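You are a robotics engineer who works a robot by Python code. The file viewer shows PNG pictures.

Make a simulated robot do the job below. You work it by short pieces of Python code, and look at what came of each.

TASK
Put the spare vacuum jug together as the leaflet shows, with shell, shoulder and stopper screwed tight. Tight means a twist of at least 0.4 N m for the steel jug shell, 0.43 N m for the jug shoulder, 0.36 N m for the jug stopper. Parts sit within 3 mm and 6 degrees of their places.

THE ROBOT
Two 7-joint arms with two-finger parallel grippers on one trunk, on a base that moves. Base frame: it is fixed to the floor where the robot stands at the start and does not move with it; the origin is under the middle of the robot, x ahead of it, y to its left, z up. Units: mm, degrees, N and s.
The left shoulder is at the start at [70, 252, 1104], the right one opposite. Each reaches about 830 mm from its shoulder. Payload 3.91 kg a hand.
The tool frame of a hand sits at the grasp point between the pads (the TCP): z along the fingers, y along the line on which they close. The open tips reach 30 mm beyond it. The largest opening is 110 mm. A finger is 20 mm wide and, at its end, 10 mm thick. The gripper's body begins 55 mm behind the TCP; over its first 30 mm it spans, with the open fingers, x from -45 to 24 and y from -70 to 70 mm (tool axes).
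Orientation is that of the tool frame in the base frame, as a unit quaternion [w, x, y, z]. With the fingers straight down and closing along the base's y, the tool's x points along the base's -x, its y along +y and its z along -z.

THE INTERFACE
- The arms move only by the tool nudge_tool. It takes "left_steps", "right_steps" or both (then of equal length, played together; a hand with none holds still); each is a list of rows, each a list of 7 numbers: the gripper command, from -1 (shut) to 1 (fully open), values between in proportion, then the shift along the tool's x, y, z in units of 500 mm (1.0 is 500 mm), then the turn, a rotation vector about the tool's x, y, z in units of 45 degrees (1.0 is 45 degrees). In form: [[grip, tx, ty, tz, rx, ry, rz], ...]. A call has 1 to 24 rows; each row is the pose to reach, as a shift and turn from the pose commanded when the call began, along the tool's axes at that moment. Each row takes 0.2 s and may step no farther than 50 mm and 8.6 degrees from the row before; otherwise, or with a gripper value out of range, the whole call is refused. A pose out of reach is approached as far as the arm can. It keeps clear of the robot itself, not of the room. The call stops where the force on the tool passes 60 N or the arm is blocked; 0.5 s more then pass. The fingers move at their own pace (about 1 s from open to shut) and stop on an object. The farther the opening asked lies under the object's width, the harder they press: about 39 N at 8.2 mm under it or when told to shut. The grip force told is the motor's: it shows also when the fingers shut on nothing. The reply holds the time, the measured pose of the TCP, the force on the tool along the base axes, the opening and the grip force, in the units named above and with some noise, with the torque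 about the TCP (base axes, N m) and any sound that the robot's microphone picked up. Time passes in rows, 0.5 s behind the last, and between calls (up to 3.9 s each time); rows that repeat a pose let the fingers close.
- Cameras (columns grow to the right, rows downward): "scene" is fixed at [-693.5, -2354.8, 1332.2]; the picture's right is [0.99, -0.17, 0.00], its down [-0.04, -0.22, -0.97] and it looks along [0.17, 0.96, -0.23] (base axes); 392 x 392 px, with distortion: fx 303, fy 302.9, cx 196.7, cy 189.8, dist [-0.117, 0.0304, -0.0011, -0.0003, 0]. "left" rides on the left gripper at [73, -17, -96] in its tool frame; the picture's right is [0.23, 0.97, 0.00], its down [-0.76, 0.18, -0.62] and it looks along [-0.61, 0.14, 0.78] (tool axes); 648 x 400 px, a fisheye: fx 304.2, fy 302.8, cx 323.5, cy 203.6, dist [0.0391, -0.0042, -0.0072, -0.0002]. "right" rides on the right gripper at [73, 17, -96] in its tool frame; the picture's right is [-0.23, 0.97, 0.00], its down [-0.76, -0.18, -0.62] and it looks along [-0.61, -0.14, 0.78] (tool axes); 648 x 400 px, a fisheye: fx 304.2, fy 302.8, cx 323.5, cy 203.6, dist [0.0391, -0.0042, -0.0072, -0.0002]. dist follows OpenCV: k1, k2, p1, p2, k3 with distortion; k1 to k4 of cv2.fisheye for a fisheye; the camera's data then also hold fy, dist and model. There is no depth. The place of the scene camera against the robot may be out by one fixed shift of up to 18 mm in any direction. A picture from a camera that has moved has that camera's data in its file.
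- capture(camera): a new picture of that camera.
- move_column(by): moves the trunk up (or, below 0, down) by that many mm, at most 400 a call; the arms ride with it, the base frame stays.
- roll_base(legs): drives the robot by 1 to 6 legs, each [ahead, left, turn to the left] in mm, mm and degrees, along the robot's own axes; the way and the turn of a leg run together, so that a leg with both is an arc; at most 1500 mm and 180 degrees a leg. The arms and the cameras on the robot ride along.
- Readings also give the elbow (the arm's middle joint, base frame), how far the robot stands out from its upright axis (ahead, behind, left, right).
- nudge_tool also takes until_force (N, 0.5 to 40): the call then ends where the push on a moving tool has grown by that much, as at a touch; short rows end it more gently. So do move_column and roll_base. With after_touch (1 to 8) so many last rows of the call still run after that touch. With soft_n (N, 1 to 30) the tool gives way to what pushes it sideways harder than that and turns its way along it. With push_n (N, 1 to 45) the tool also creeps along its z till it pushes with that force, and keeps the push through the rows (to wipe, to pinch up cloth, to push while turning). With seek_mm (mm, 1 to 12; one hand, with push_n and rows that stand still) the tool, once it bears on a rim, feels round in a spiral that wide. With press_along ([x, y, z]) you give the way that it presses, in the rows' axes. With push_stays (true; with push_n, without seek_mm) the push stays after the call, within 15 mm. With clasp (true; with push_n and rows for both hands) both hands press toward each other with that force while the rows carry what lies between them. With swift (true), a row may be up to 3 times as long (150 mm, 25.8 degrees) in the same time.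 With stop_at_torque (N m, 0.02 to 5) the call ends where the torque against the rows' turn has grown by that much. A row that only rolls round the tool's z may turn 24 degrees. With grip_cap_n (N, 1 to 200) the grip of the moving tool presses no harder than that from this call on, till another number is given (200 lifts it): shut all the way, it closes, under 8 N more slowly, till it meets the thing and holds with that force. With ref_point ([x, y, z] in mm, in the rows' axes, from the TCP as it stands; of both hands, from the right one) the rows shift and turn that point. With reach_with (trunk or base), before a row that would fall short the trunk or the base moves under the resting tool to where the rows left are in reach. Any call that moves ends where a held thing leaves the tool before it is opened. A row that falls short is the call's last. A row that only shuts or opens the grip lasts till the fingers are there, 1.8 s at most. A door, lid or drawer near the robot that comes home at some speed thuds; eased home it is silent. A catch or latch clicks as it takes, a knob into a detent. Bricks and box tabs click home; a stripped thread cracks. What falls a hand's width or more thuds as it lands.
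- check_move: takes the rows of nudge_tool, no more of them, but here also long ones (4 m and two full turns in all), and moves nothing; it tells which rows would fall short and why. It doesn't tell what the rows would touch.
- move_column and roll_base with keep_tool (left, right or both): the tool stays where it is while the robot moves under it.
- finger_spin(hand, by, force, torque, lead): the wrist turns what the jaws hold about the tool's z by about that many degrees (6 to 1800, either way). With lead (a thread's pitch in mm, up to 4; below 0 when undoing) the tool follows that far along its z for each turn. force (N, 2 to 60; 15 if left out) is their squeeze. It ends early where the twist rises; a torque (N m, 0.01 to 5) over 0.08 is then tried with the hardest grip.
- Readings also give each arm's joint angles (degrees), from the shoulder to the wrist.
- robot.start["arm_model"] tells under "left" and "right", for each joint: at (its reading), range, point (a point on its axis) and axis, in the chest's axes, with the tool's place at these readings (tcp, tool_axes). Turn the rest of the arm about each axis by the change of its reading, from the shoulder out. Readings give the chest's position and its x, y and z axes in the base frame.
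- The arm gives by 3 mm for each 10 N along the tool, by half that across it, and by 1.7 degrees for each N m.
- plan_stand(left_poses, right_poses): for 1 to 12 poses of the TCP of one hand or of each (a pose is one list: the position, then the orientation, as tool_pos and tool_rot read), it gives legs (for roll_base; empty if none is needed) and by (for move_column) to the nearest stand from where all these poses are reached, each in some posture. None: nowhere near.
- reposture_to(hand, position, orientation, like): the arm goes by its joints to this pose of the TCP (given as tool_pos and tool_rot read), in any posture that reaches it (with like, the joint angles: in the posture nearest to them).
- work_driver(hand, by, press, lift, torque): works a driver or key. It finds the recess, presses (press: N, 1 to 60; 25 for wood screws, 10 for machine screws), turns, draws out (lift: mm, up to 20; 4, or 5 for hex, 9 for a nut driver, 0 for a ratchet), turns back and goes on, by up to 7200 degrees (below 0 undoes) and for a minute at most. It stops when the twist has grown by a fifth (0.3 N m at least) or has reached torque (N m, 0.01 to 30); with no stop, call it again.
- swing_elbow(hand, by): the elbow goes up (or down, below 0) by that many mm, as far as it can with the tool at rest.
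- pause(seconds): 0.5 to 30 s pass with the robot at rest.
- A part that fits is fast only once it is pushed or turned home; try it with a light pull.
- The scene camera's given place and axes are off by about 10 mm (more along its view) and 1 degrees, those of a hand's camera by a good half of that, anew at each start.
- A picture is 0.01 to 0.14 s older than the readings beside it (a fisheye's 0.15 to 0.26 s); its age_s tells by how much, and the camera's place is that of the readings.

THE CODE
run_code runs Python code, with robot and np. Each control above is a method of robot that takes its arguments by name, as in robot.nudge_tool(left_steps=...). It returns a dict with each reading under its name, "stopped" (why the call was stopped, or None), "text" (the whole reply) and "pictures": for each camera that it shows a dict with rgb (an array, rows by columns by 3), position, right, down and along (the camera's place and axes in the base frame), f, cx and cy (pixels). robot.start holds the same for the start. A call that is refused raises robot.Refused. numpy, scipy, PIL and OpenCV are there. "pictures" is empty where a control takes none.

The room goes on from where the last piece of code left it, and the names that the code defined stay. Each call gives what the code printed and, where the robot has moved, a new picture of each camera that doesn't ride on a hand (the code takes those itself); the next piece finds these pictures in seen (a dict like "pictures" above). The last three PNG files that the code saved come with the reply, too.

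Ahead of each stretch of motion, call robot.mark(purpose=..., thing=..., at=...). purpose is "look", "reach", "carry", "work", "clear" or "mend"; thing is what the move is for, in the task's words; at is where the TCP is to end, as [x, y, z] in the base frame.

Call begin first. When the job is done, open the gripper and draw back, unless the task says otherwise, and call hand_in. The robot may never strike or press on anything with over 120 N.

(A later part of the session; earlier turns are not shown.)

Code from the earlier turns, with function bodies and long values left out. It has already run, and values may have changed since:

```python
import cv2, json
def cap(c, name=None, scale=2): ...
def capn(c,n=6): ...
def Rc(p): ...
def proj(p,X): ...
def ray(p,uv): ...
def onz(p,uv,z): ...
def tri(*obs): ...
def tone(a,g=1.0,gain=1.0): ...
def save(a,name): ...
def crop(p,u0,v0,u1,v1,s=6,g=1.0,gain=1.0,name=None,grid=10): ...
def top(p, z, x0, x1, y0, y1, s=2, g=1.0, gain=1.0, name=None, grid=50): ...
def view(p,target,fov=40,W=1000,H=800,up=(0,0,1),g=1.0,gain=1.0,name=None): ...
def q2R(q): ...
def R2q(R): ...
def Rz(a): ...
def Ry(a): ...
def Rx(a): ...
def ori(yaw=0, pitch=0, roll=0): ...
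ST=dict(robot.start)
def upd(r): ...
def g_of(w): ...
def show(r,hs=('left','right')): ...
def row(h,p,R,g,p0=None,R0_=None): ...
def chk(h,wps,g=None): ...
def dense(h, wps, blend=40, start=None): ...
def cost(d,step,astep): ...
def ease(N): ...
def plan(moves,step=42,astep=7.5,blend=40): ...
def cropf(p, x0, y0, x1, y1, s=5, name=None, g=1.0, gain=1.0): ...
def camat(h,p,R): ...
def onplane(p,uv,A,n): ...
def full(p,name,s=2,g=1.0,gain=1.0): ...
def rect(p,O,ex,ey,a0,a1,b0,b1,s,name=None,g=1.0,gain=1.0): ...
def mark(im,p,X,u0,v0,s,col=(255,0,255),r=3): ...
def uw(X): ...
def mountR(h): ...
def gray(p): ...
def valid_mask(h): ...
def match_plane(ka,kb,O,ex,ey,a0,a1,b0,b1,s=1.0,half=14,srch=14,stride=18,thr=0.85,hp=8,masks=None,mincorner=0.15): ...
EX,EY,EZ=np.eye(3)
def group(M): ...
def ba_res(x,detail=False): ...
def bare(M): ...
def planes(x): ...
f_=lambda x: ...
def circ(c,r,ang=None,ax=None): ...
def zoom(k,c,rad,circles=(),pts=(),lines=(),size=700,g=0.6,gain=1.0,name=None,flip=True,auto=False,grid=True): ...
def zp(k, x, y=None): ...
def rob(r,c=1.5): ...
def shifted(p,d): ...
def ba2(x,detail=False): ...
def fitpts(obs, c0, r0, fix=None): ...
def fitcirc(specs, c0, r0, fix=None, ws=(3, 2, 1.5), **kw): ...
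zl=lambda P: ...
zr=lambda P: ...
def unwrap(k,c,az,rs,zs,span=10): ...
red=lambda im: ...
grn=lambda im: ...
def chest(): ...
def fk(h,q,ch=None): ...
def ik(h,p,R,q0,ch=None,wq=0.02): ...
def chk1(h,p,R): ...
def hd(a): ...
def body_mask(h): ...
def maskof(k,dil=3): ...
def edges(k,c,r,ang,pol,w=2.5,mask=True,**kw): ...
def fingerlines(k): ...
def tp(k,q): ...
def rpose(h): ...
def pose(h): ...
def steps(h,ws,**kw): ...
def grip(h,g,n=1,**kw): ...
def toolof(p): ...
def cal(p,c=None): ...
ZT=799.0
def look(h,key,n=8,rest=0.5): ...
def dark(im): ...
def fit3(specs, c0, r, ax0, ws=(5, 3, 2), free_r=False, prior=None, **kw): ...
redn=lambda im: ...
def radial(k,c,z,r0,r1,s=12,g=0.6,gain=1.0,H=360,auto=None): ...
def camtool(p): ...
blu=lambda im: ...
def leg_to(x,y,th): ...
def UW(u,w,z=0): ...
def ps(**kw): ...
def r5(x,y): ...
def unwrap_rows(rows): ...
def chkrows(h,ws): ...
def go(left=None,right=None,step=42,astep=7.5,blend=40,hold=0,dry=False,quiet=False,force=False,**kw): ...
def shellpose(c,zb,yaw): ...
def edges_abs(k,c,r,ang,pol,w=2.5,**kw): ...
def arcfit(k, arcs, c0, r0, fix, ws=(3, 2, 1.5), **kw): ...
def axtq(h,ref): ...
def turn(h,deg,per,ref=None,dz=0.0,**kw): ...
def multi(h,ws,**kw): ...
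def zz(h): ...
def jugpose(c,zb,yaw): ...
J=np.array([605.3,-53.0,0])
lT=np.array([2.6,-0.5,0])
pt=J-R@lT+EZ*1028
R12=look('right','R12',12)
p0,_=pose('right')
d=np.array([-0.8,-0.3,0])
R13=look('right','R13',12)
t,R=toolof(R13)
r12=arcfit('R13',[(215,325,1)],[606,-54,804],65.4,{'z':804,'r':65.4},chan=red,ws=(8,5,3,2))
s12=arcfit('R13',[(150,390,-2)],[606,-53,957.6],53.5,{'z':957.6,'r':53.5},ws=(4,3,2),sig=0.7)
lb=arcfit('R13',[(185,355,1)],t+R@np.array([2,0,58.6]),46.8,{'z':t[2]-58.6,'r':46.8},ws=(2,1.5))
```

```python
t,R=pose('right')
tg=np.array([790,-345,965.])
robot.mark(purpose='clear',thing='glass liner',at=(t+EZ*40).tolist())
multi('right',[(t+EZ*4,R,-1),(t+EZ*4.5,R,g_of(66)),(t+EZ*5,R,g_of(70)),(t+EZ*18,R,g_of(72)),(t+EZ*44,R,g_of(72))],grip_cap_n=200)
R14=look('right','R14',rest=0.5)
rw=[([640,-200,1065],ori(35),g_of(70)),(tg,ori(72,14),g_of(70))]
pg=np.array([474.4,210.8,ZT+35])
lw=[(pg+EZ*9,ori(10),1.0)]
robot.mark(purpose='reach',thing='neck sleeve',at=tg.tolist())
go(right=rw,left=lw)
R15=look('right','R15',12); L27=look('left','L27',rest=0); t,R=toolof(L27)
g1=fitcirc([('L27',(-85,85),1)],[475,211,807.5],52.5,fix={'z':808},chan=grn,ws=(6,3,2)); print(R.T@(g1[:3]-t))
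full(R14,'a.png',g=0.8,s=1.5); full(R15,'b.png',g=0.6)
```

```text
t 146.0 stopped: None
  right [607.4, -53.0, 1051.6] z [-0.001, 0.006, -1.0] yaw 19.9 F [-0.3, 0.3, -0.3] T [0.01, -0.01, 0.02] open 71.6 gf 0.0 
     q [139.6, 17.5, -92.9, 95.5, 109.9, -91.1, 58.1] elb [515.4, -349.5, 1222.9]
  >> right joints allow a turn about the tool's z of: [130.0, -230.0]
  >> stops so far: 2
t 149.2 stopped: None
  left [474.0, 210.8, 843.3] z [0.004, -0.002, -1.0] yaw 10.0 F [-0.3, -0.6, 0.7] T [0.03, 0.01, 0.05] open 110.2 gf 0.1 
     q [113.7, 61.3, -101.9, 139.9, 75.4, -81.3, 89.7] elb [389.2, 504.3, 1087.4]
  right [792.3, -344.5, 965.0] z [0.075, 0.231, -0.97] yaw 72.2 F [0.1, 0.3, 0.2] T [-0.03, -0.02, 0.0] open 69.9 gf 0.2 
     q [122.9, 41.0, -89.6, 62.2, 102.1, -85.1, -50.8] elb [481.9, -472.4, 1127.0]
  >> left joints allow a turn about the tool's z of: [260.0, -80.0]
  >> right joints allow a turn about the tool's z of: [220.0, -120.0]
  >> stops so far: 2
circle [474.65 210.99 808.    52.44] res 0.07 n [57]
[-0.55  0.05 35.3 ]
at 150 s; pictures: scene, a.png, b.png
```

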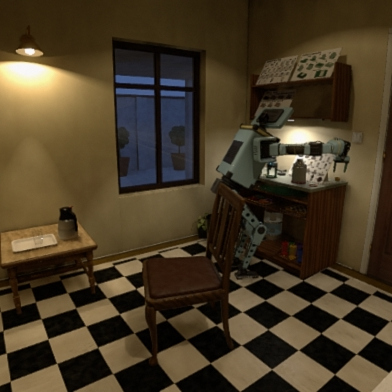

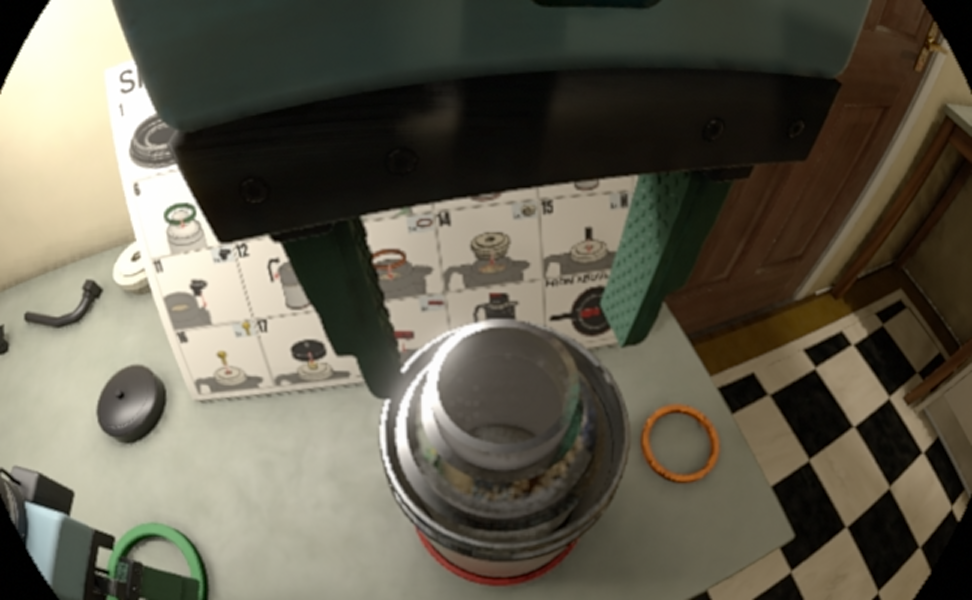

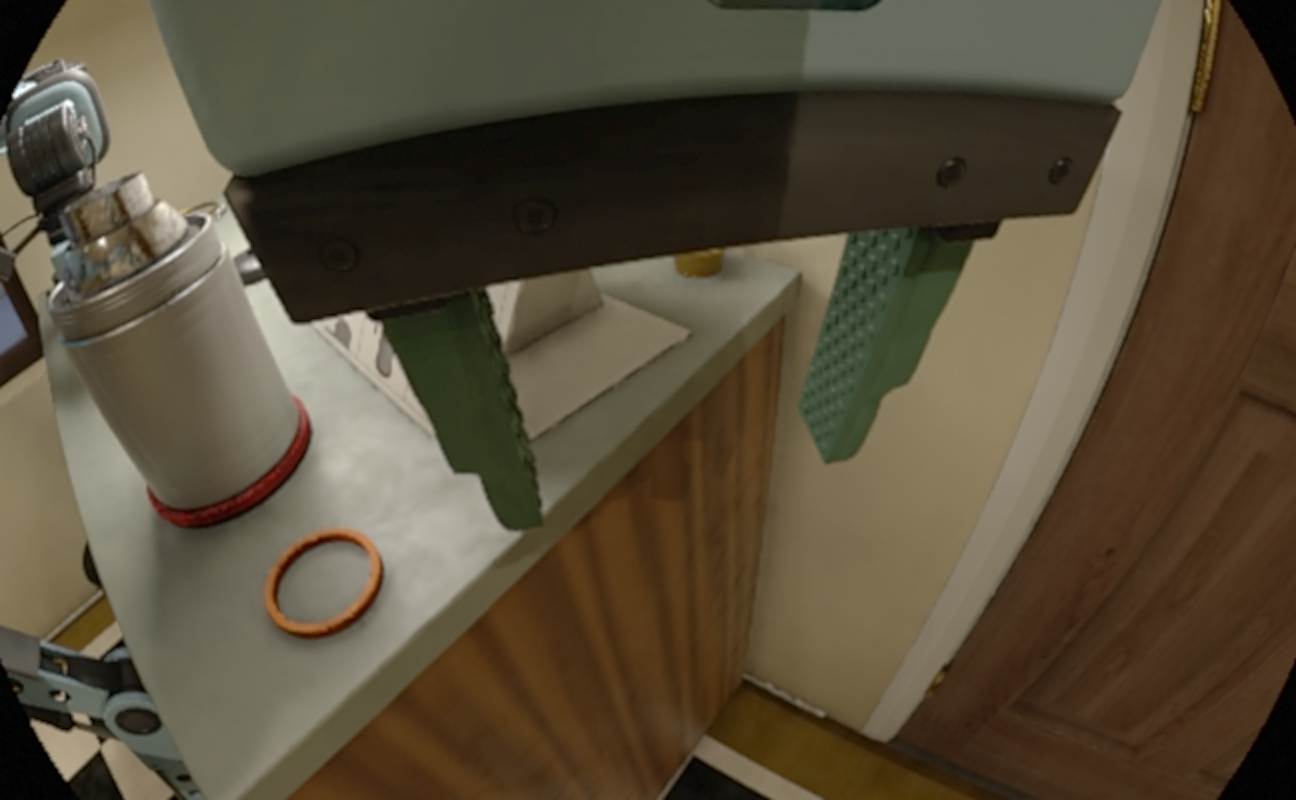

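```python
p=cal('R15')
def fp(x,y): return (648-x/2,400-y/2)
for nm,xy in (('sleeve near foot',(701,277)),('sleeve L',(677,265)),('sleeve R',(723,263)),('plate back R',(691,333)),('plate front R',(531,440)),('strut foot back',(603,303)),('strut foot front',(508,355)),('counter back R',(801,272)),('counter front R',(217,793)),('back edge',(735,247))):
    X=onz(p,fp(*xy),ZT); print(nm,X,uw(X))
t,R=pose('left'); pg=np.array([474.6,211.0,ZT+35])
robot.mark(purpose='reach',thing='green centring ring',at=pg.tolist())
steps('left',[(pg+EZ*z,ori(10)) for z in(6,3,0.8,0)],until_force=4)
grip('left',-1,n=1,grip_cap_n=25)
J=np.array([606,-53.2,0]); pt=J+EZ*(998+35+10)
t,R=pose('left')
w=[(t+EZ*150+np.array([25,-25,0]),ori(8)),(pt+EZ*12+np.array([-35,85,0]),ori(3)),(pt,ori(0))]
robot.mark(purpose='carry',thing='green centring ring',at=pt.tolist())
go(left=w,step=36)
L28=look('left','L28',12); R16=look('right','R16',12,rest=0); full(L28,'a.png',g=0.7); cropf(R16,0,20,170,280,s=4,name='b.png',g=0.7);
```

```text
sleeve near foot [1004.89  -41.52  799.  ] [ 918.36 -410.06  799.  ]
sleeve L [1001.15   -9.47  799.  ] [ 926.73 -378.89  799.  ]
sleeve R [1036.7   -30.52  799.  ] [ 951.98 -411.59  799.  ]
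plate back R [ 947.4  -110.99  799.  ] [ 839.27 -453.35  799.  ]
plate front R [ 802.88 -153.29  799.  ] [ 689.34 -439.23  799.  ]
strut foot back [915.35 -31.36 799.  ] [ 838.91 -367.51  799.  ]
strut foot front [823.51 -56.36 799.  ] [ 744.34 -356.8   799.  ]
counter back R [1082.26  -83.96  799.  ] [ 974.56 -478.09  799.  ]
counter front R [ 583.96 -290.03  799.  ] [ 435.38 -485.36  799.  ]
back edge [1066.77   -9.27  799.  ] [ 987.78 -402.96  799.  ]
t 150.6 stopped: None
  left [475.1, 210.5, 832.8] z [-0.006, -0.001, -1.0] yaw 10.1 F [0.1, 0.1, 0.6] T [0.0, 0.04, 0.0] open 110.2 gf 0.0 
     q [112.5, 60.8, -102.5, 138.8, 74.3, -80.6, 89.4] elb [390.7, 500.7, 1080.1]
  >> left joints allow a turn about the tool's z of: [260.0, -80.0]
  >> stops so far: 2
t 151.3 stopped: None
  left [475.1, 210.5, 832.8] z [-0.006, -0.001, -1.0] yaw 10.1 F [0.1, -0.5, -0.4] T [-0.02, 0.0, 0.0] open 104.2 gf 22.4 
     q [112.5, 60.8, -102.5, 138.8, 74.3, -80.6, 89.4] elb [390.7, 500.7, 1080.1]
  >> left joints allow a turn about the tool's z of: [260.0, -80.0]
  >> stops so far: 2
t 154.6 stopped: None
  left [604.2, -52.2, 1044.9] z [0.004, 0.0, -1.0] yaw 0.1 F [-0.4, 0.0, -0.7] T [0.01, 0.03, 0.0] open 104.2 gf 22.8 
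     q [133.4, 8.3, -86.8, 88.9, 104.3, -95.3, 81.5] elb [531.8, 247.1, 1197.7]
  >> left joints allow a turn about the tool's z of: [250.0, -110.0]
  >> stops so far: 2
at 155 s; pictures: scene, a.png, b.png
```

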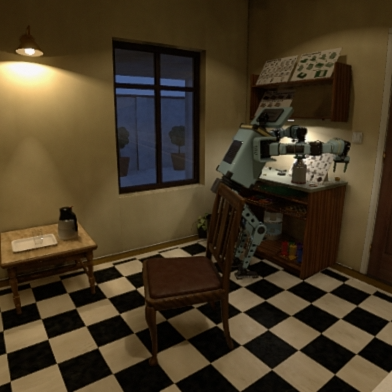

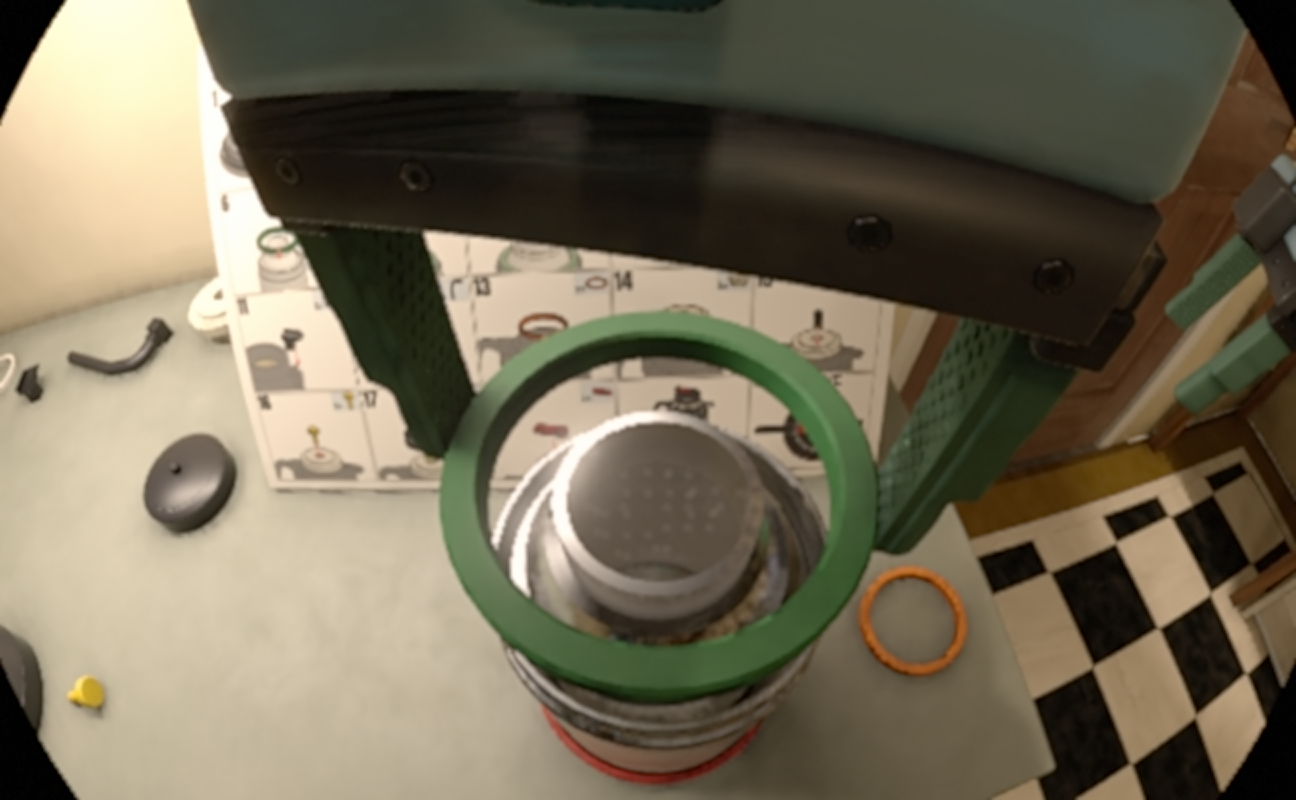

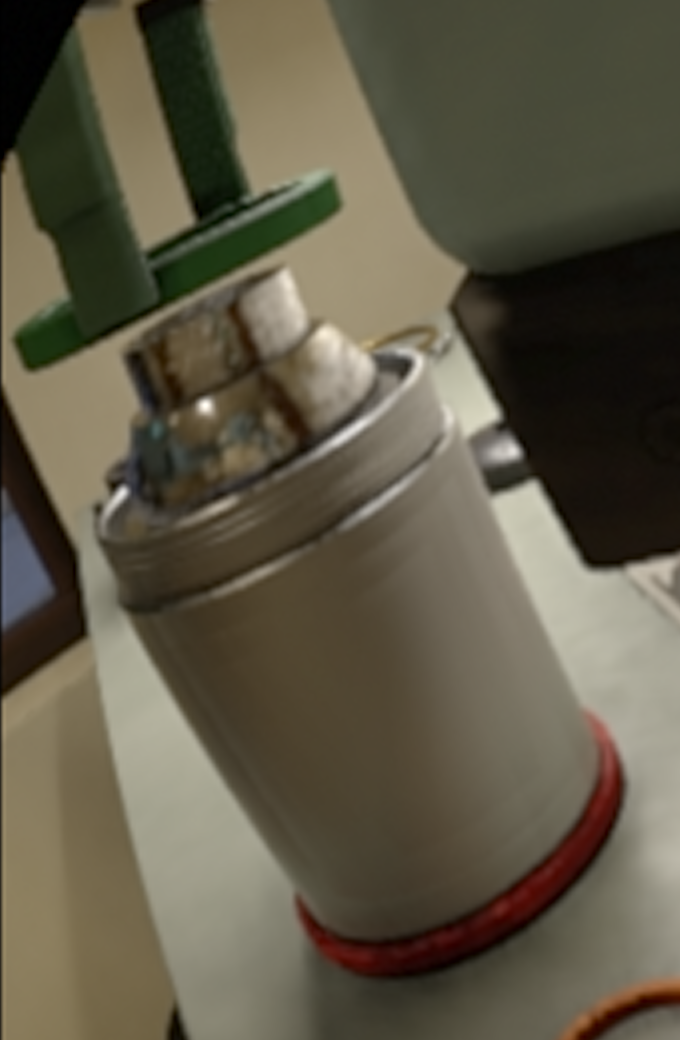

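```python
t,R=toolof(L28)
gr=fitcirc([('L28',(-75,75),1)],t+R@np.array([0,0,25]),52.4,fix={'r':52.4},chan=grn,ws=(6,3,2)); print('ring',R.T@(gr[:3]-t))
m=maskof('L28')*(cv2.dilate((grn(L28['rgb'])<-12).astype(np.uint8),np.ones((5,5)))==0)
lt=arcfit('L28',[(100,230,-1)],[605.5,-53,998],27.6,{'z':998,'r':27.6},ws=(5,3,2),mask=m)
s12=arcfit('L28',[(130,200,-2),(215,325,-2),(5,50,-2)],[605.5,-53,957.6],53.5,{'z':957.6,'r':53.5},ws=(4,3,2),sig=0.7,mask=m)
r12=arcfit('L28',[(215,325,1)],[606,-54,804],65.4,{'z':804,'r':65.4},chan=red,ws=(8,5,3,2))
zoom('L28',t+R@np.array([0,0,60]),85,size=1000,g=0.8,circles=[(g[:3],g[3]) for g in(gr,lt,s12,r12)],name='a.png');
s14=arcfit('R14',[(120,410,-2)],[605.5,-53,957.6],53.5,{'z':957.6,'r':53.5},ws=(4,3,2),sig=0.7)
zoom('R16',[605,-53,975],75,size=900,g=0.7,circles=[(gr[:3],gr[3]),(lt[:3],lt[3]),(s12[:3],54.4)],name='b.png');
```

```text
circle [ 604.15  -52.   1019.24   52.4 ] res 0.14 n [47]
ring [-0.06  0.4  25.56]
arc [607.98 -49.64 998.    27.6 ] res 0.18 61
arc [606.11 -52.8  957.6   53.5 ] res 0.17 60
arc [607.98 -52.83 804.    65.4 ] res 0.11 52
arc [605.52 -53.68 957.6   53.5 ] res 0.42 114
at 155 s; pictures: a.png, b.png
```

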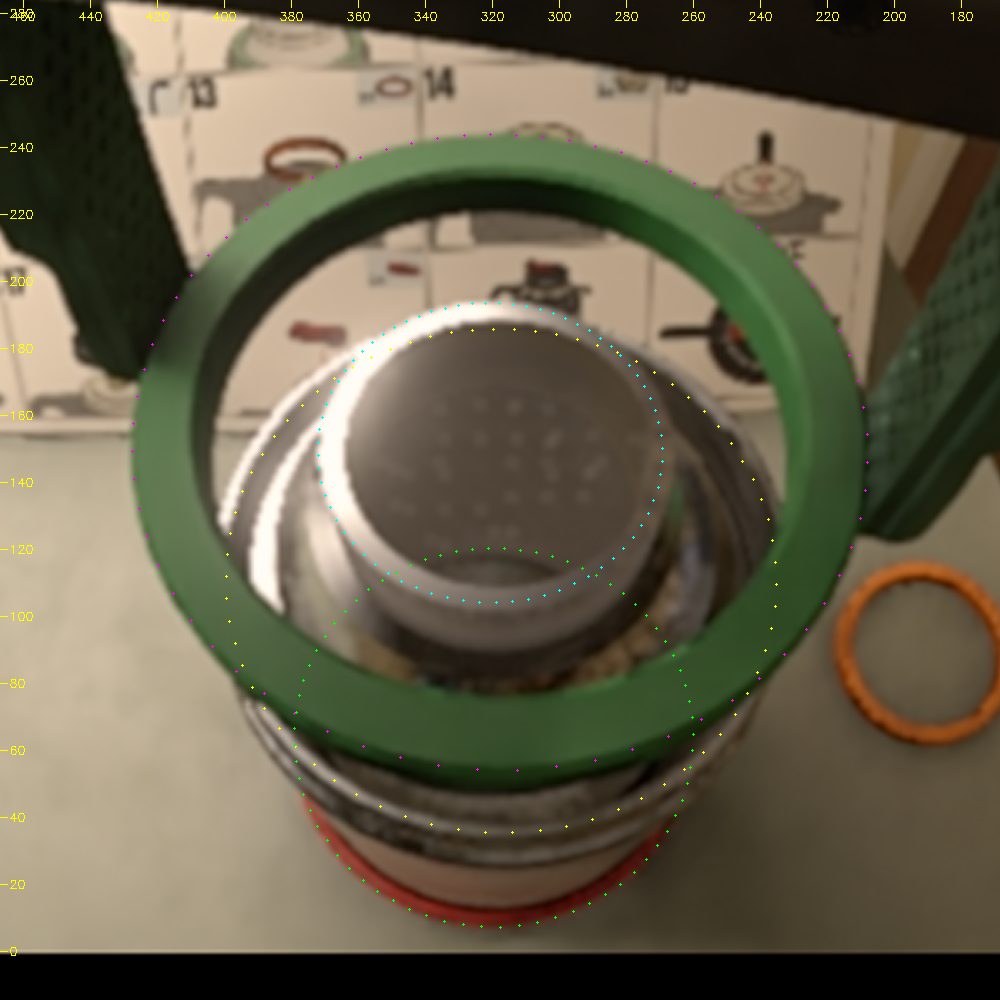

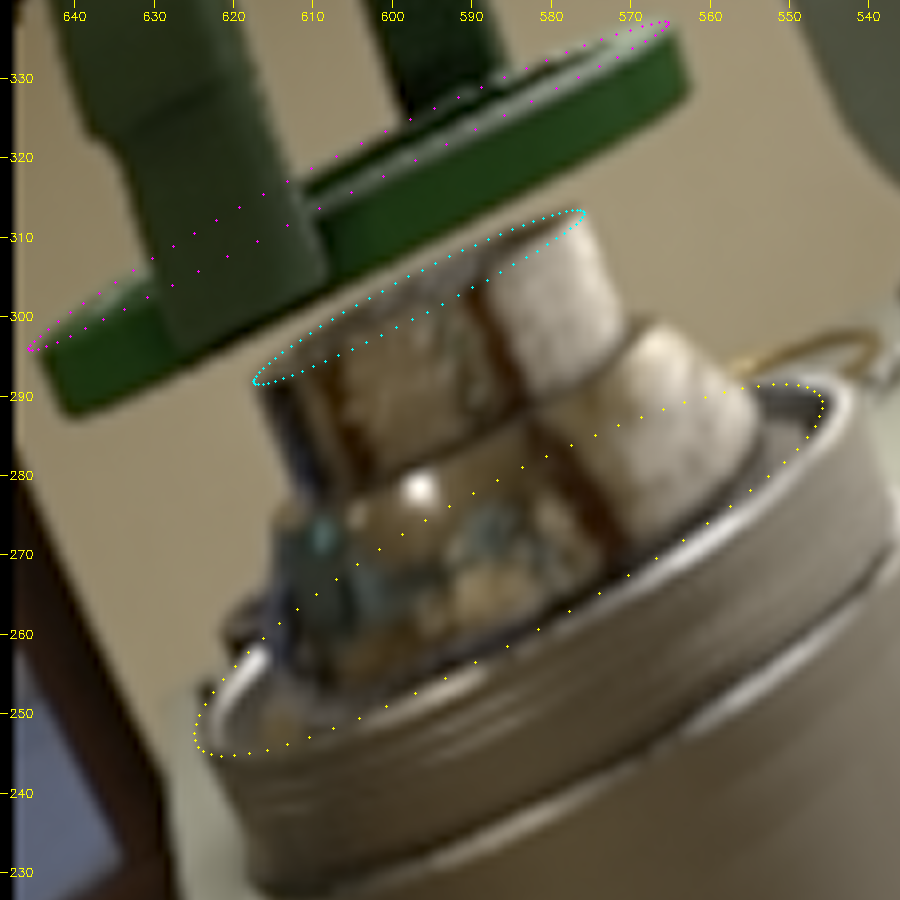

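```python
J=np.array([606.4,-52.6,0]); R=ori(0); pt=J+np.array([-0.1,-0.4,0])+EZ*996
robot.mark(purpose='carry',thing='green centring ring',at=pt.tolist())
go(left=[(pt+EZ*35,R),(pt,R)],step=13,blend=3)
L29=look('left','L29',12); R17=look('right','R17',12,rest=0); t,R=toolof(L29)
gr=fitcirc([('L29',(-75,75),1)],t+R@np.array([0,0.4,25.5]),52.4,fix={'r':52.4,'z':t[2]-25.5},chan=grn,ws=(3,2)); print('ring',R.T@(gr[:3]-t))
r12=arcfit('L29',[(215,325,1)],[606,-54,804],65.4,{'z':804,'r':65.4},chan=red,ws=(8,5,3,2))
cs=[(gr[:3],gr[3]),((*gr[:2],957.6),54.4),((*gr[:2],938),57.5),((*gr[:2],998),27.6),((*gr[:2],804),65.4)]
zoom('L29',t+R@np.array([0,0,40]),80,size=1000,g=0.7,circles=cs,name='a.png');
zoom('R17',[605,-53,970],75,size=900,g=0.7,name='b.png');
```

```text
t 156.4 stopped: None
  left [607.7, -53.2, 994.5] z [0.004, 0.0, -1.0] yaw 0.1 F [0.5, 0.5, -0.1] T [0.03, -0.01, -0.02] open 104.2 gf 22.5 
     q [128.7, 8.6, -89.6, 90.8, 99.7, -91.7, 82.2] elb [535.4, 243.4, 1171.2]
  >> left joints allow a turn about the tool's z of: [250.0, -90.0]
  >> stops so far: 2
circle [608.16 -52.77 968.9   52.4 ] res 0.32 n [34]
ring [-0.46  0.45 25.5 ]
arc [608.06 -53.41 804.    65.4 ] res 0.18 52
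at 157 s; pictures: scene, a.png, b.png
```

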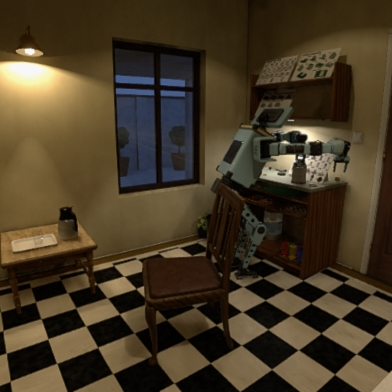

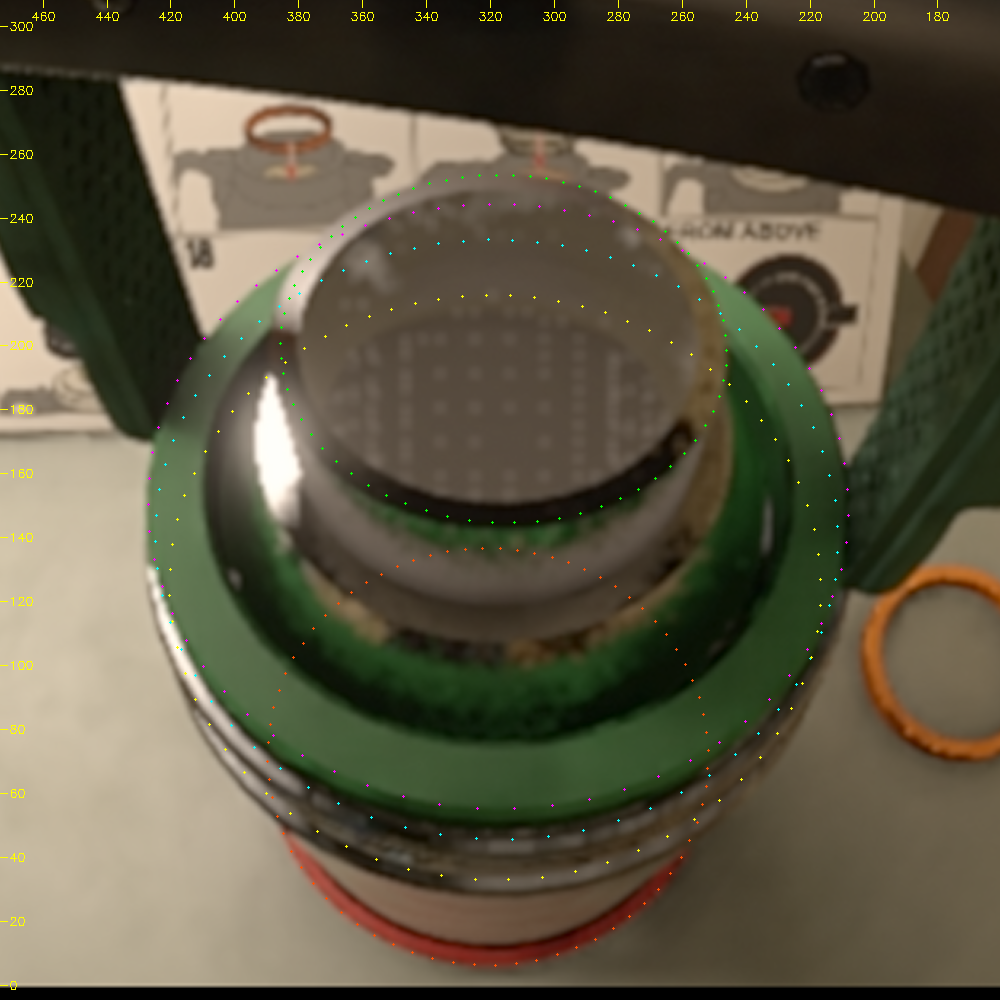

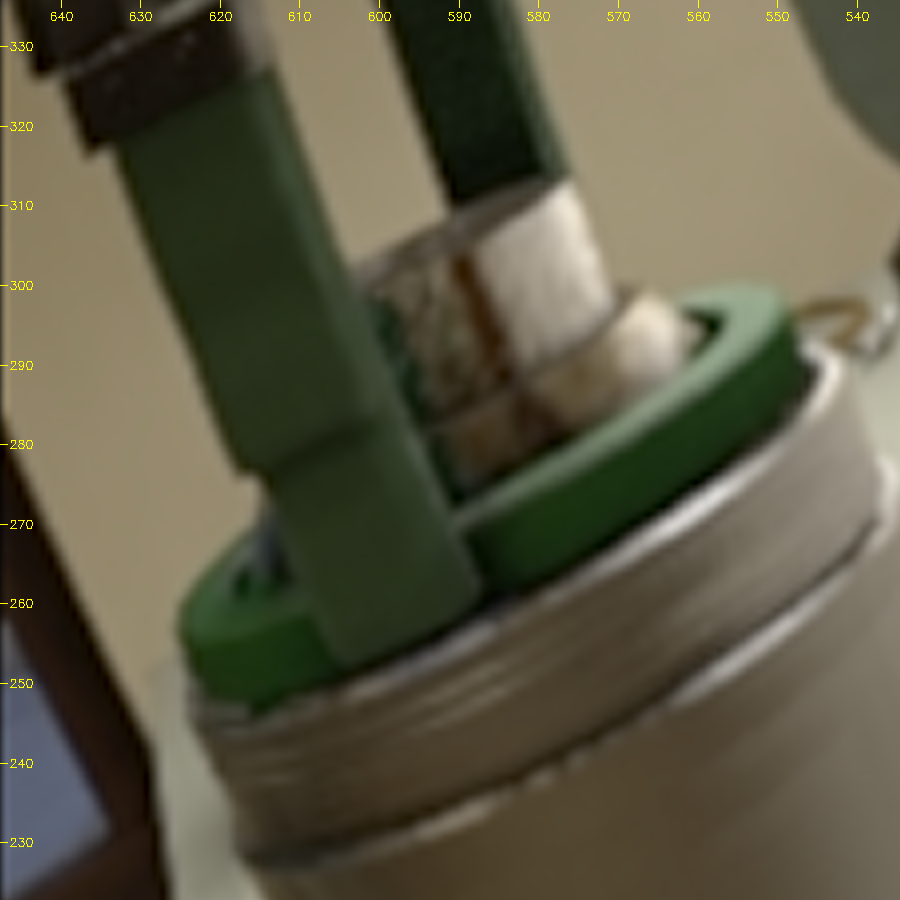

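```python
p0,_=pose('left'); R=ori(0); d=np.array([0.3,0.2,0])
robot.mark(purpose='carry',thing='green centring ring',at=(p0-EZ*6).tolist())
steps('left',[(p0+d-EZ*z,R) for z in(1.5,3,4.5,6,7.5,9,10.5,12,13.5)],until_force=6)
L30=look('left','L30',12); R18=look('right','R18',12,rest=0); t,R=toolof(L30); print(t,zz('left'),camtool(L29)[0],ST['left_ft_force'],ST['left_wrist_torque'])
zoom('L30',t+R@np.array([0,0,40]),80,size=900,g=0.7,name='a.png');
zoom('R18',[605,-53,970],75,size=900,g=0.7,name='b.png');
```

```text
t 158.7 stopped: stopped in row 6 (left hand): the force on the tool changed by as much as was asked; the commanded pose now lies on the row's line, as far along as the tool got
  left [607.6, -52.7, 990.1] z [-0.006, 0.0, -1.0] yaw -0.0 F [0.0, 0.5, 1.2] T [0.01, -0.05, -0.01] open 104.2 gf 22.5 
     q [129.2, 8.6, -90.7, 90.5, 100.6, -90.8, 81.8] elb [534.9, 245.7, 1170.4]
  >> left joints allow a turn about the tool's z of: [250.0, -90.0]
  >> stops so far: 2
  >> stopped in row 6 (left hand): the force on the tool changed by as much as was asked; the commanded pose now lies on the row's line, as far along as the tool got
[607.6 -52.7 990.1] [607.65 -51.94 990.11] [608.32 -52.85 993.6 ] [-0.4, 0.3, 0.5] [-0.01, -0.02, 0.01]
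at 159 s; pictures: scene, a.png, b.png
```

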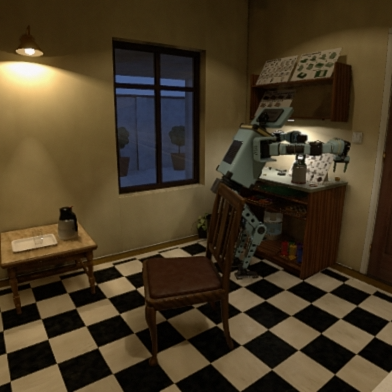

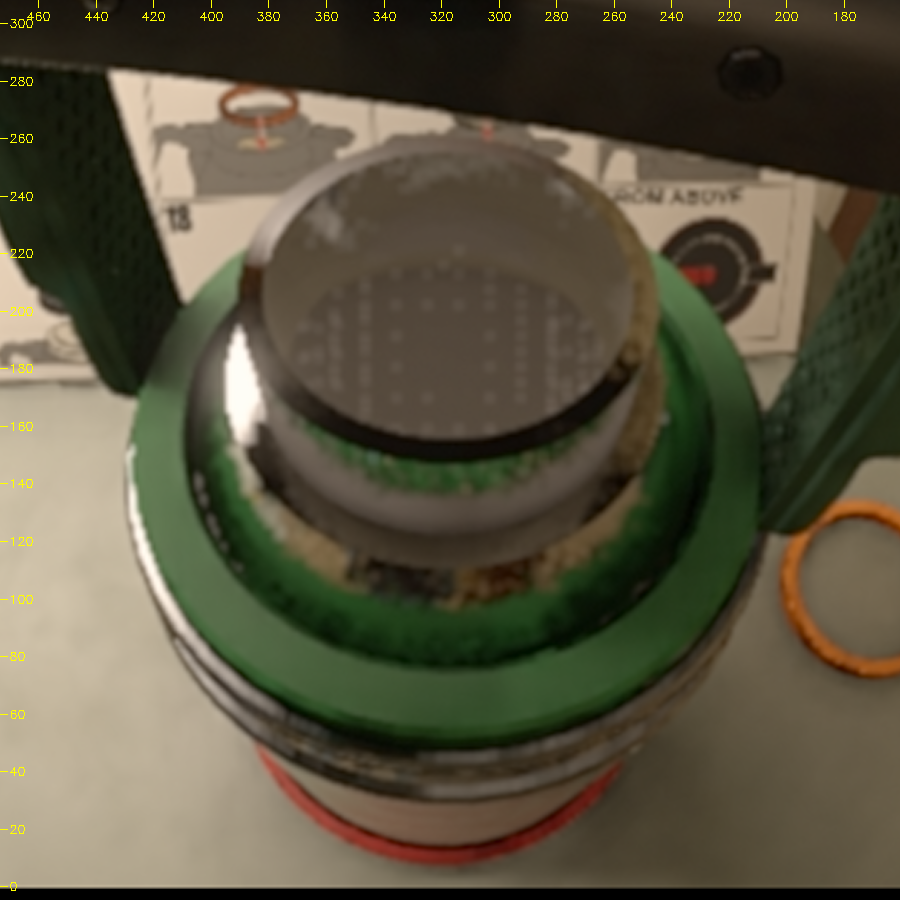

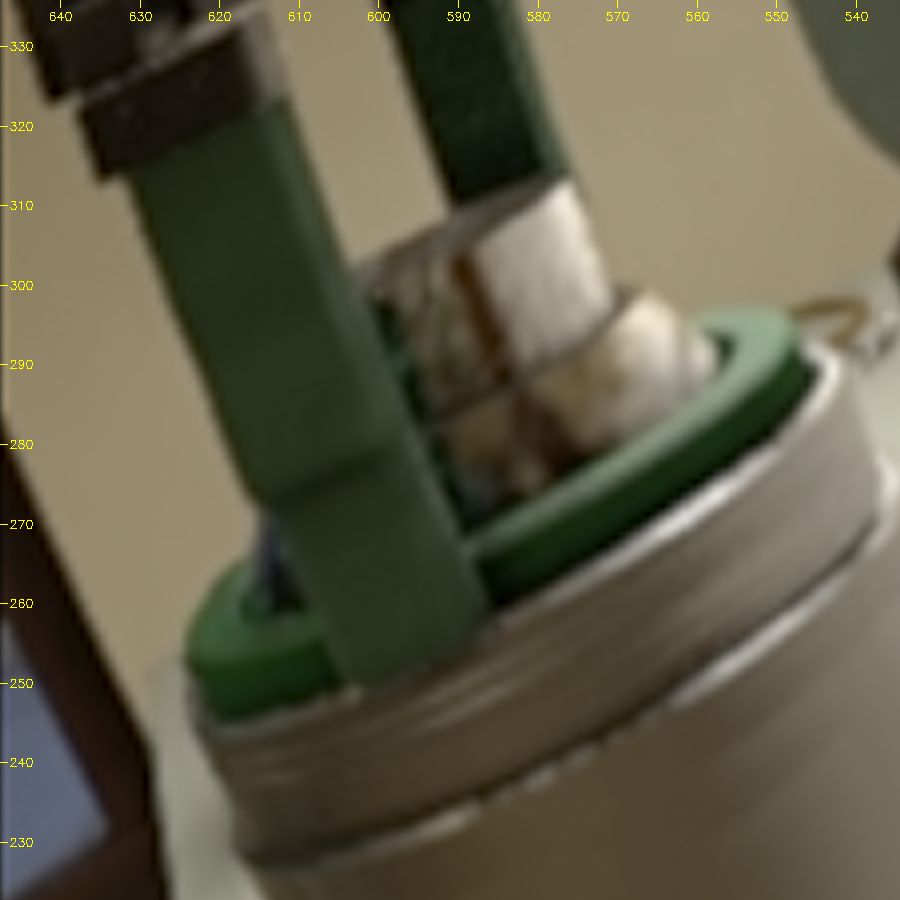

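```python
t,R=pose('left'); R=ori(0)
robot.mark(purpose='work',thing='green centring ring',at=(t+EZ*3).tolist())
multi('left',[(t+EZ*0.8,R,1.0),(t+EZ*1,R,1.0),(t+EZ*10,R,1.0),(t+EZ*12,R,g_of(89)),(t+EZ*9,R,g_of(89))],grip_cap_n=200)
R19=look('right','R19',12,rest=0)
steps('left',[(None,)]*5,push_n=14)
R20=look('right','R20',12,rest=0); print(zz('left'))
save(np.hstack([zoom(k,[605,-53,965],70,size=760,g=0.7) for k in('R19','R20')]),'b.png')
```

```text
t 160.5 stopped: None
  left [607.1, -52.9, 1001.5] z [0.002, -0.002, -1.0] yaw 0.1 F [-0.5, 0.7, 0.0] T [0.03, -0.02, 0.01] open 89.1 gf 0.1 
     q [130.0, 8.6, -90.0, 90.7, 100.9, -91.5, 81.9] elb [532.5, 244.4, 1177.8]
  >> left joints allow a turn about the tool's z of: [250.0, -90.0]
  >> stops so far: 2
t 161.7 stopped: None
  left [606.3, -53.7, 997.2] z [0.004, -0.002, -1.0] yaw 0.1 F [1.1, -2.2, 11.6] T [0.04, 0.09, 0.06] open 89.2 gf 0.2 
     q [129.6, 8.6, -90.0, 90.7, 100.5, -91.4, 81.9] elb [532.8, 246.3, 1175.9]
  >> left joints allow a turn about the tool's z of: [250.0, -90.0]
  >> stops so far: 2
[607.69 -52.34 997.77]
at 162 s; pictures: scene, b.png
```

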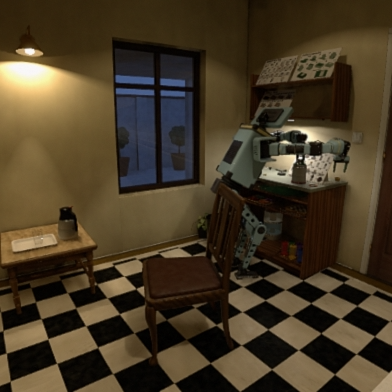

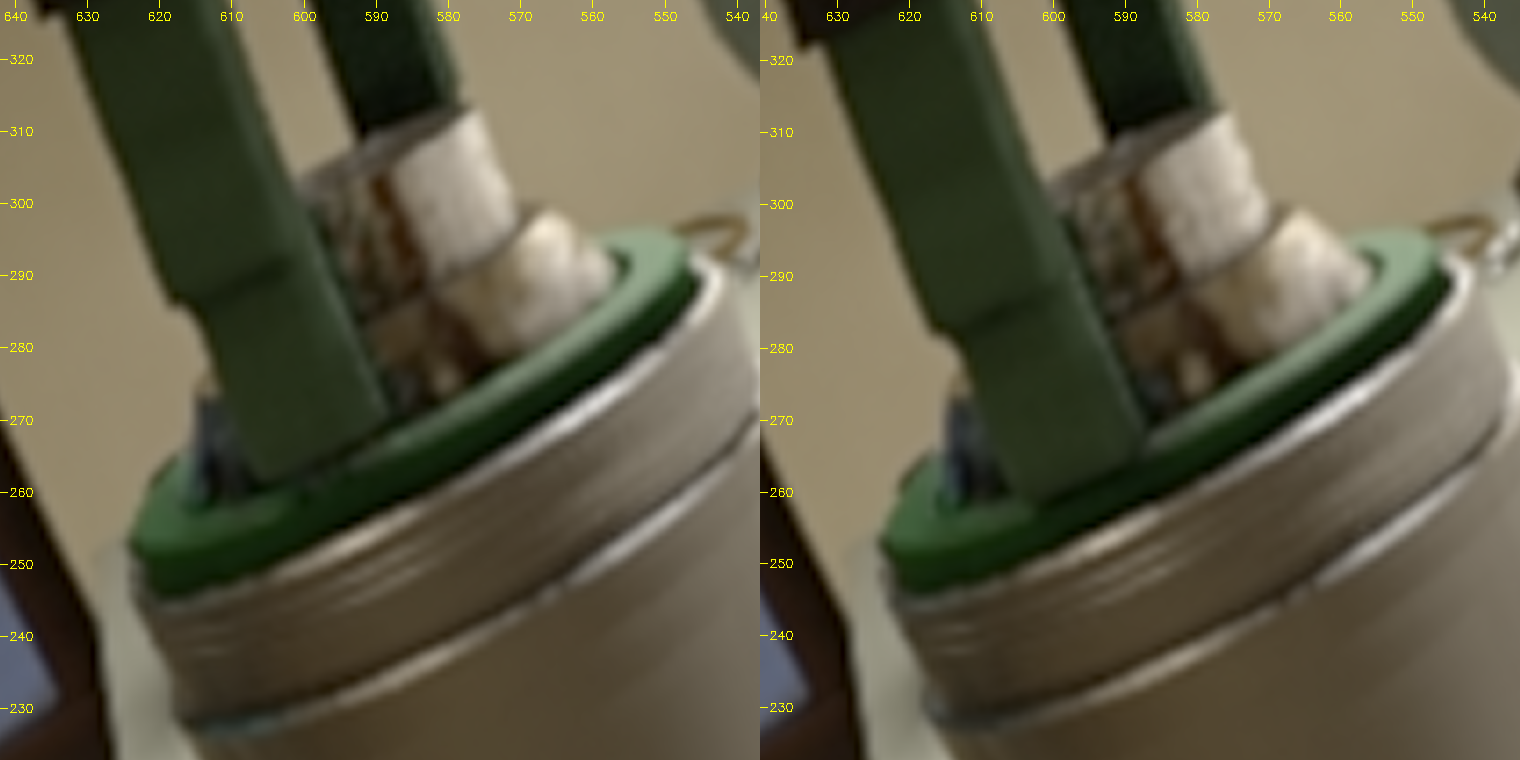

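```python
ZV=797.0
zoom('L6',[640,735,803],50); 
wr=fitcirc([('L6',(-90,90),-1)],[*onz(cal('L6'),fp(978,573),804)[:2],804],35,fix={'z':804},ws=(6,4,2))
wi=fitcirc([('L6',(110,250),1)],wr[:3],28.5,fix={'z':804},ws=(4,2))
w2=fitcirc([('L6',(-90,90),-1),('L21',(-90,90),-1),('L3',(-90,90),-1),('L0b',(-90,90),-1)],wr[:3],wr[3],ws=(4,2))
save(np.hstack([zoom('L6',wr[:3],48,size=700,g=0.9,circles=[(wr[:3],wr[3]),(wi[:3],wi[3]),((*wr[:2],ZV),wr[3])]),zoom('L3',wr[:3],48,size=700,g=0.9,circles=[(w2[:3],w2[3]),((*w2[:2],ZV),w2[3])])]),'a.png')
for pit in(0,8,15,22):
    R=ori(45,pit); pg=np.array([*wr[:2],ZT+0.5+0])-R@np.array([0,0,30.])+EZ*9.2*np.sin(np.radians(pit))
    print(pit,chkrows('left',[([600,-40,1060],ori(0)),([560,250,1000],ori(20,pit/2)),([580,550,920],ori(40,pit)),(pg+EZ*40,R),(pg,R)])[:200])
```

```text
circle [633.47 737.04 804.    34.62] res 0.09 n [52]
circle [633.09 737.03 804.    28.84] res 0.05 n [47]
circle [631.52 737.53 807.39  33.78] res 0.26 n [52, 60, 14, 28]
0 left hand would fall short: row 4, 5 (row 4: the arm is stretched; short by 32.0 mm and 1.0 degrees; no clear posture reaches the last pose from here; it does with the base 71.0 mm ahead and 71.0 to t
8 left hand would fall short: row 5 (row 5: the arm is stretched; short by 10.0 mm and 0.0 degrees; the last pose is in reach with the trunk moved by -50.0 mm; with reach_with the robot looks for a plac
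15 every row is in reach
22 every row is in reach
at 162 s; pictures: scene, a.png
```

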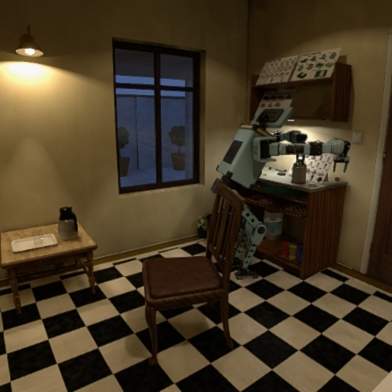

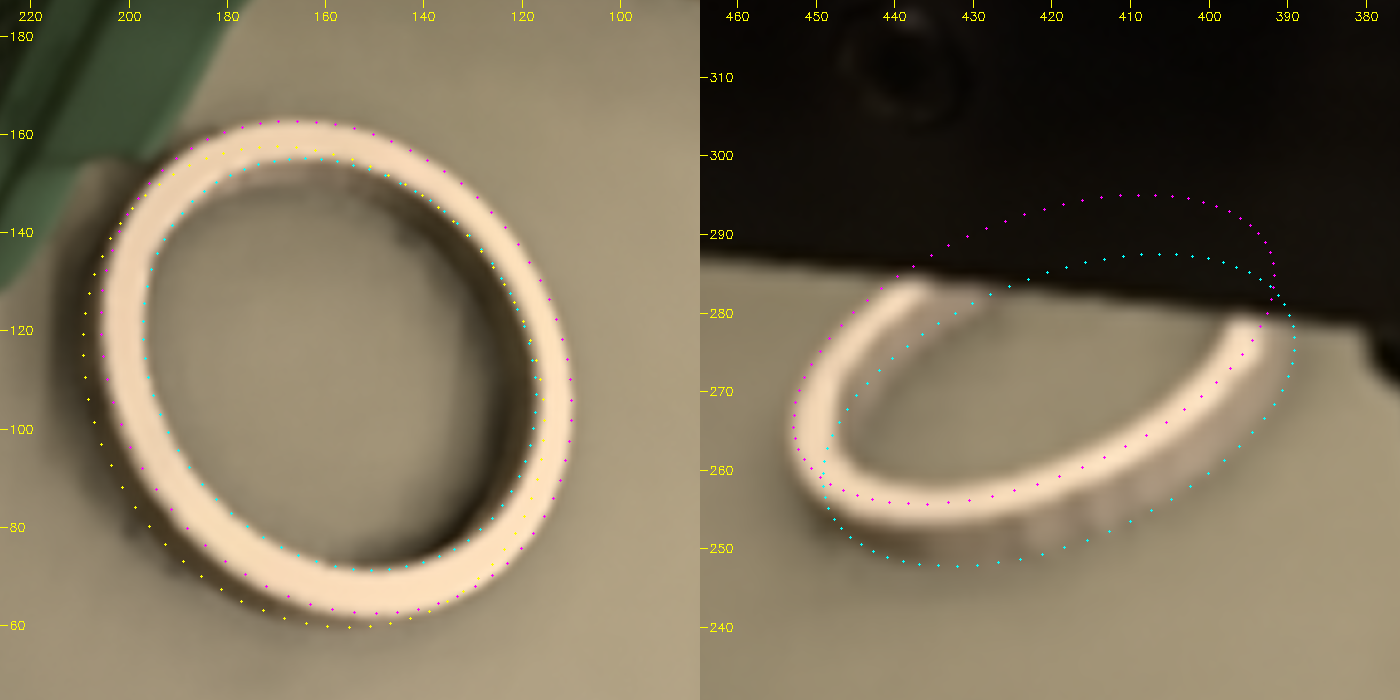

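```python
def tipgrasp(c,yaw,pit,xt=2.0,clear=0.7,zc=ZT+3):
    # TCP so that the lowest corner of the tips is `clear` over the counter and c lies at tool x=xt
    R=ori(yaw,pit); low=min((R@np.array([s_*9.2,0,30.]))[2] for s_ in(-1,1))
    off=R@np.array([xt,0,27.5]); return np.array([c[0]-off[0],c[1]-off[1],ZT+clear-low]),R
WR=np.array([632.5,737.3,0]); pg,Rg=tipgrasp(WR,45,16); pre=pg+EZ*38
t,R=pose('left')
w=[(t+EZ*62,ori(0),g_of(88)),([590,120,1045],ori(12,6),g_of(86)),([590,520,915],ori(38,14)),(pre,Rg,g_of(84))]
back=[(pg,Rg),(pre,Rg),([590,520,925],ori(35,16)),([590,150,1050],ori(8,16)),([600,-53,1045],ori(0,16))]
print(chkrows('left',[(x[0],x[1]) for x in w]+back)[:300])
robot.mark(purpose='reach',thing='white neck ring',at=pre.tolist())
go(left=w)
L31=look('left','L31',12); full(L31,'a.png',g=0.8)
wr=fitcirc([('L31',(-90,90),-1)],[*WR[:2],805.5],34.3,fix={'z':805.5},ws=(8,4,2))
```

```text
every row is in reach
t 166.7 stopped: None
  left [633.0, 735.1, 866.8] z [0.19, 0.195, -0.962] yaw 44.5 F [0.7, -0.3, -0.6] T [0.01, -0.02, -0.02] open 85.1 gf 0.0 
     q [114.8, 70.8, -98.8, 44.0, 93.0, -65.3, 18.3] elb [340.5, 532.3, 1097.3]
  >> left joints allow a turn about the tool's z of: [190.0, -150.0]
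  >> stops so far: 2
circle [632.93 739.97 805.5   34.2 ] res 0.08 n [60]
at 167 s; pictures: scene, a.png
```

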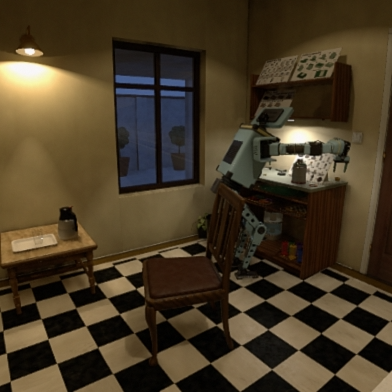

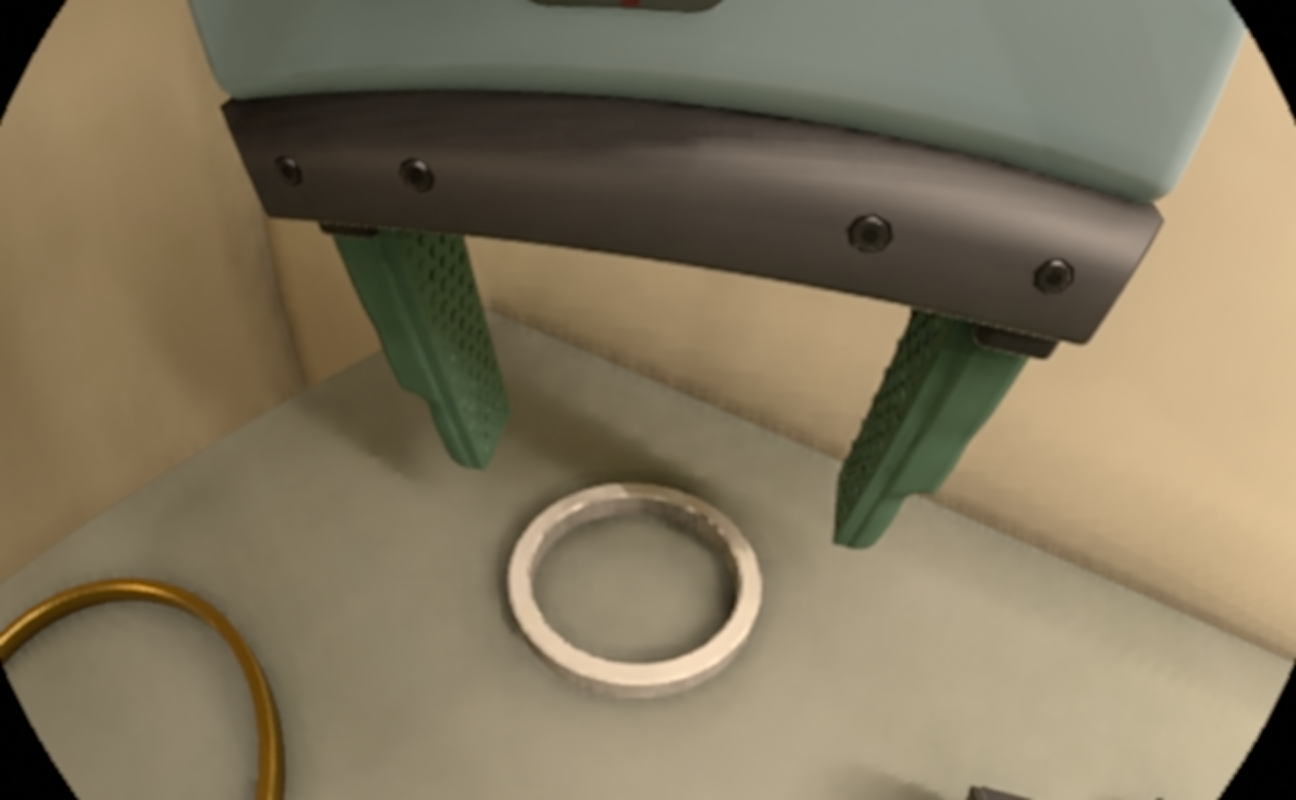

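```python
WR=np.array([632.9,740.0,0]); pg,Rg=tipgrasp(WR,45,16,clear=1.0)
robot.mark(purpose='reach',thing='white neck ring',at=pg.tolist())
go(left=[(pg+EZ*5,Rg,g_of(78))],step=20,quiet=True)
steps('left',[(pg+EZ*z,Rg) for z in(2.5,0.7,0)],until_force=4)
grip('left',-1,grip_cap_n=25)
t,R=pose('left'); wT=R.T@(WR+EZ*805.5-t); print(wT)
J=np.array([606.5,-52.6,0]); Rp=ori(0,16); pt=J+EZ*(998+8+14)-Rp@wT
w=[(t+EZ*50+np.array([-10,-20,0]),ori(44,16)),([590,520,935],ori(35,16)),([590,170,1055],ori(10,16)),(pt+EZ*8+EY*50,ori(2,16)),(pt,Rp)]
robot.mark(purpose='carry',thing='white neck ring',at=pt.tolist())
go(left=w)
L32=look('left','L32',12); R21=look('right','R21',12,rest=0); full(L32,'a.png',g=0.8)
zoom('R21',[605,-53,1000],65,size=800,g=0.7,name='b.png');
```

```text
t 169.1 stopped: None
  left [627.9, 735.7, 832.4] z [0.19, 0.193, -0.963] yaw 45.2 F [-2.2, -1.2, 2.4] T [-0.09, 0.0, -0.06] open 78.0 gf 0.1 
     q [109.1, 70.2, -98.1, 42.9, 95.5, -60.8, 18.3] elb [343.9, 526.1, 1084.3]
  >> left joints allow a turn about the tool's z of: [190.0, -150.0]
  >> stops so far: 2
t 170.1 stopped: None
  left [627.3, 734.6, 831.1] z [0.192, 0.194, -0.962] yaw 45.3 F [0.4, -1.0, 1.9] T [-0.03, 0.02, -0.02] open 66.5 gf 22.7 
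     q [109.1, 70.3, -98.1, 43.2, 95.3, -60.7, 18.6] elb [343.9, 526.1, 1084.3]
  >> left joints allow a turn about the tool's z of: [190.0, -150.0]
  >> stops so far: 2
[-0.5  -0.18 26.75]
t 175.1 stopped: None
  left [597.6, -53.1, 1044.3] z [0.275, 0.005, -0.961] yaw 0.3 F [-0.1, -0.6, 0.9] T [0.04, -0.03, 0.02] open 66.5 gf 22.0 
     q [135.4, 9.8, -88.1, 101.0, 91.0, -92.1, 91.2] elb [522.7, 253.4, 1208.5]
  >> left joints allow a turn about the tool's z of: [260.0, -80.0]
  >> stops so far: 2
at 176 s; pictures: scene, a.png, b.png
```

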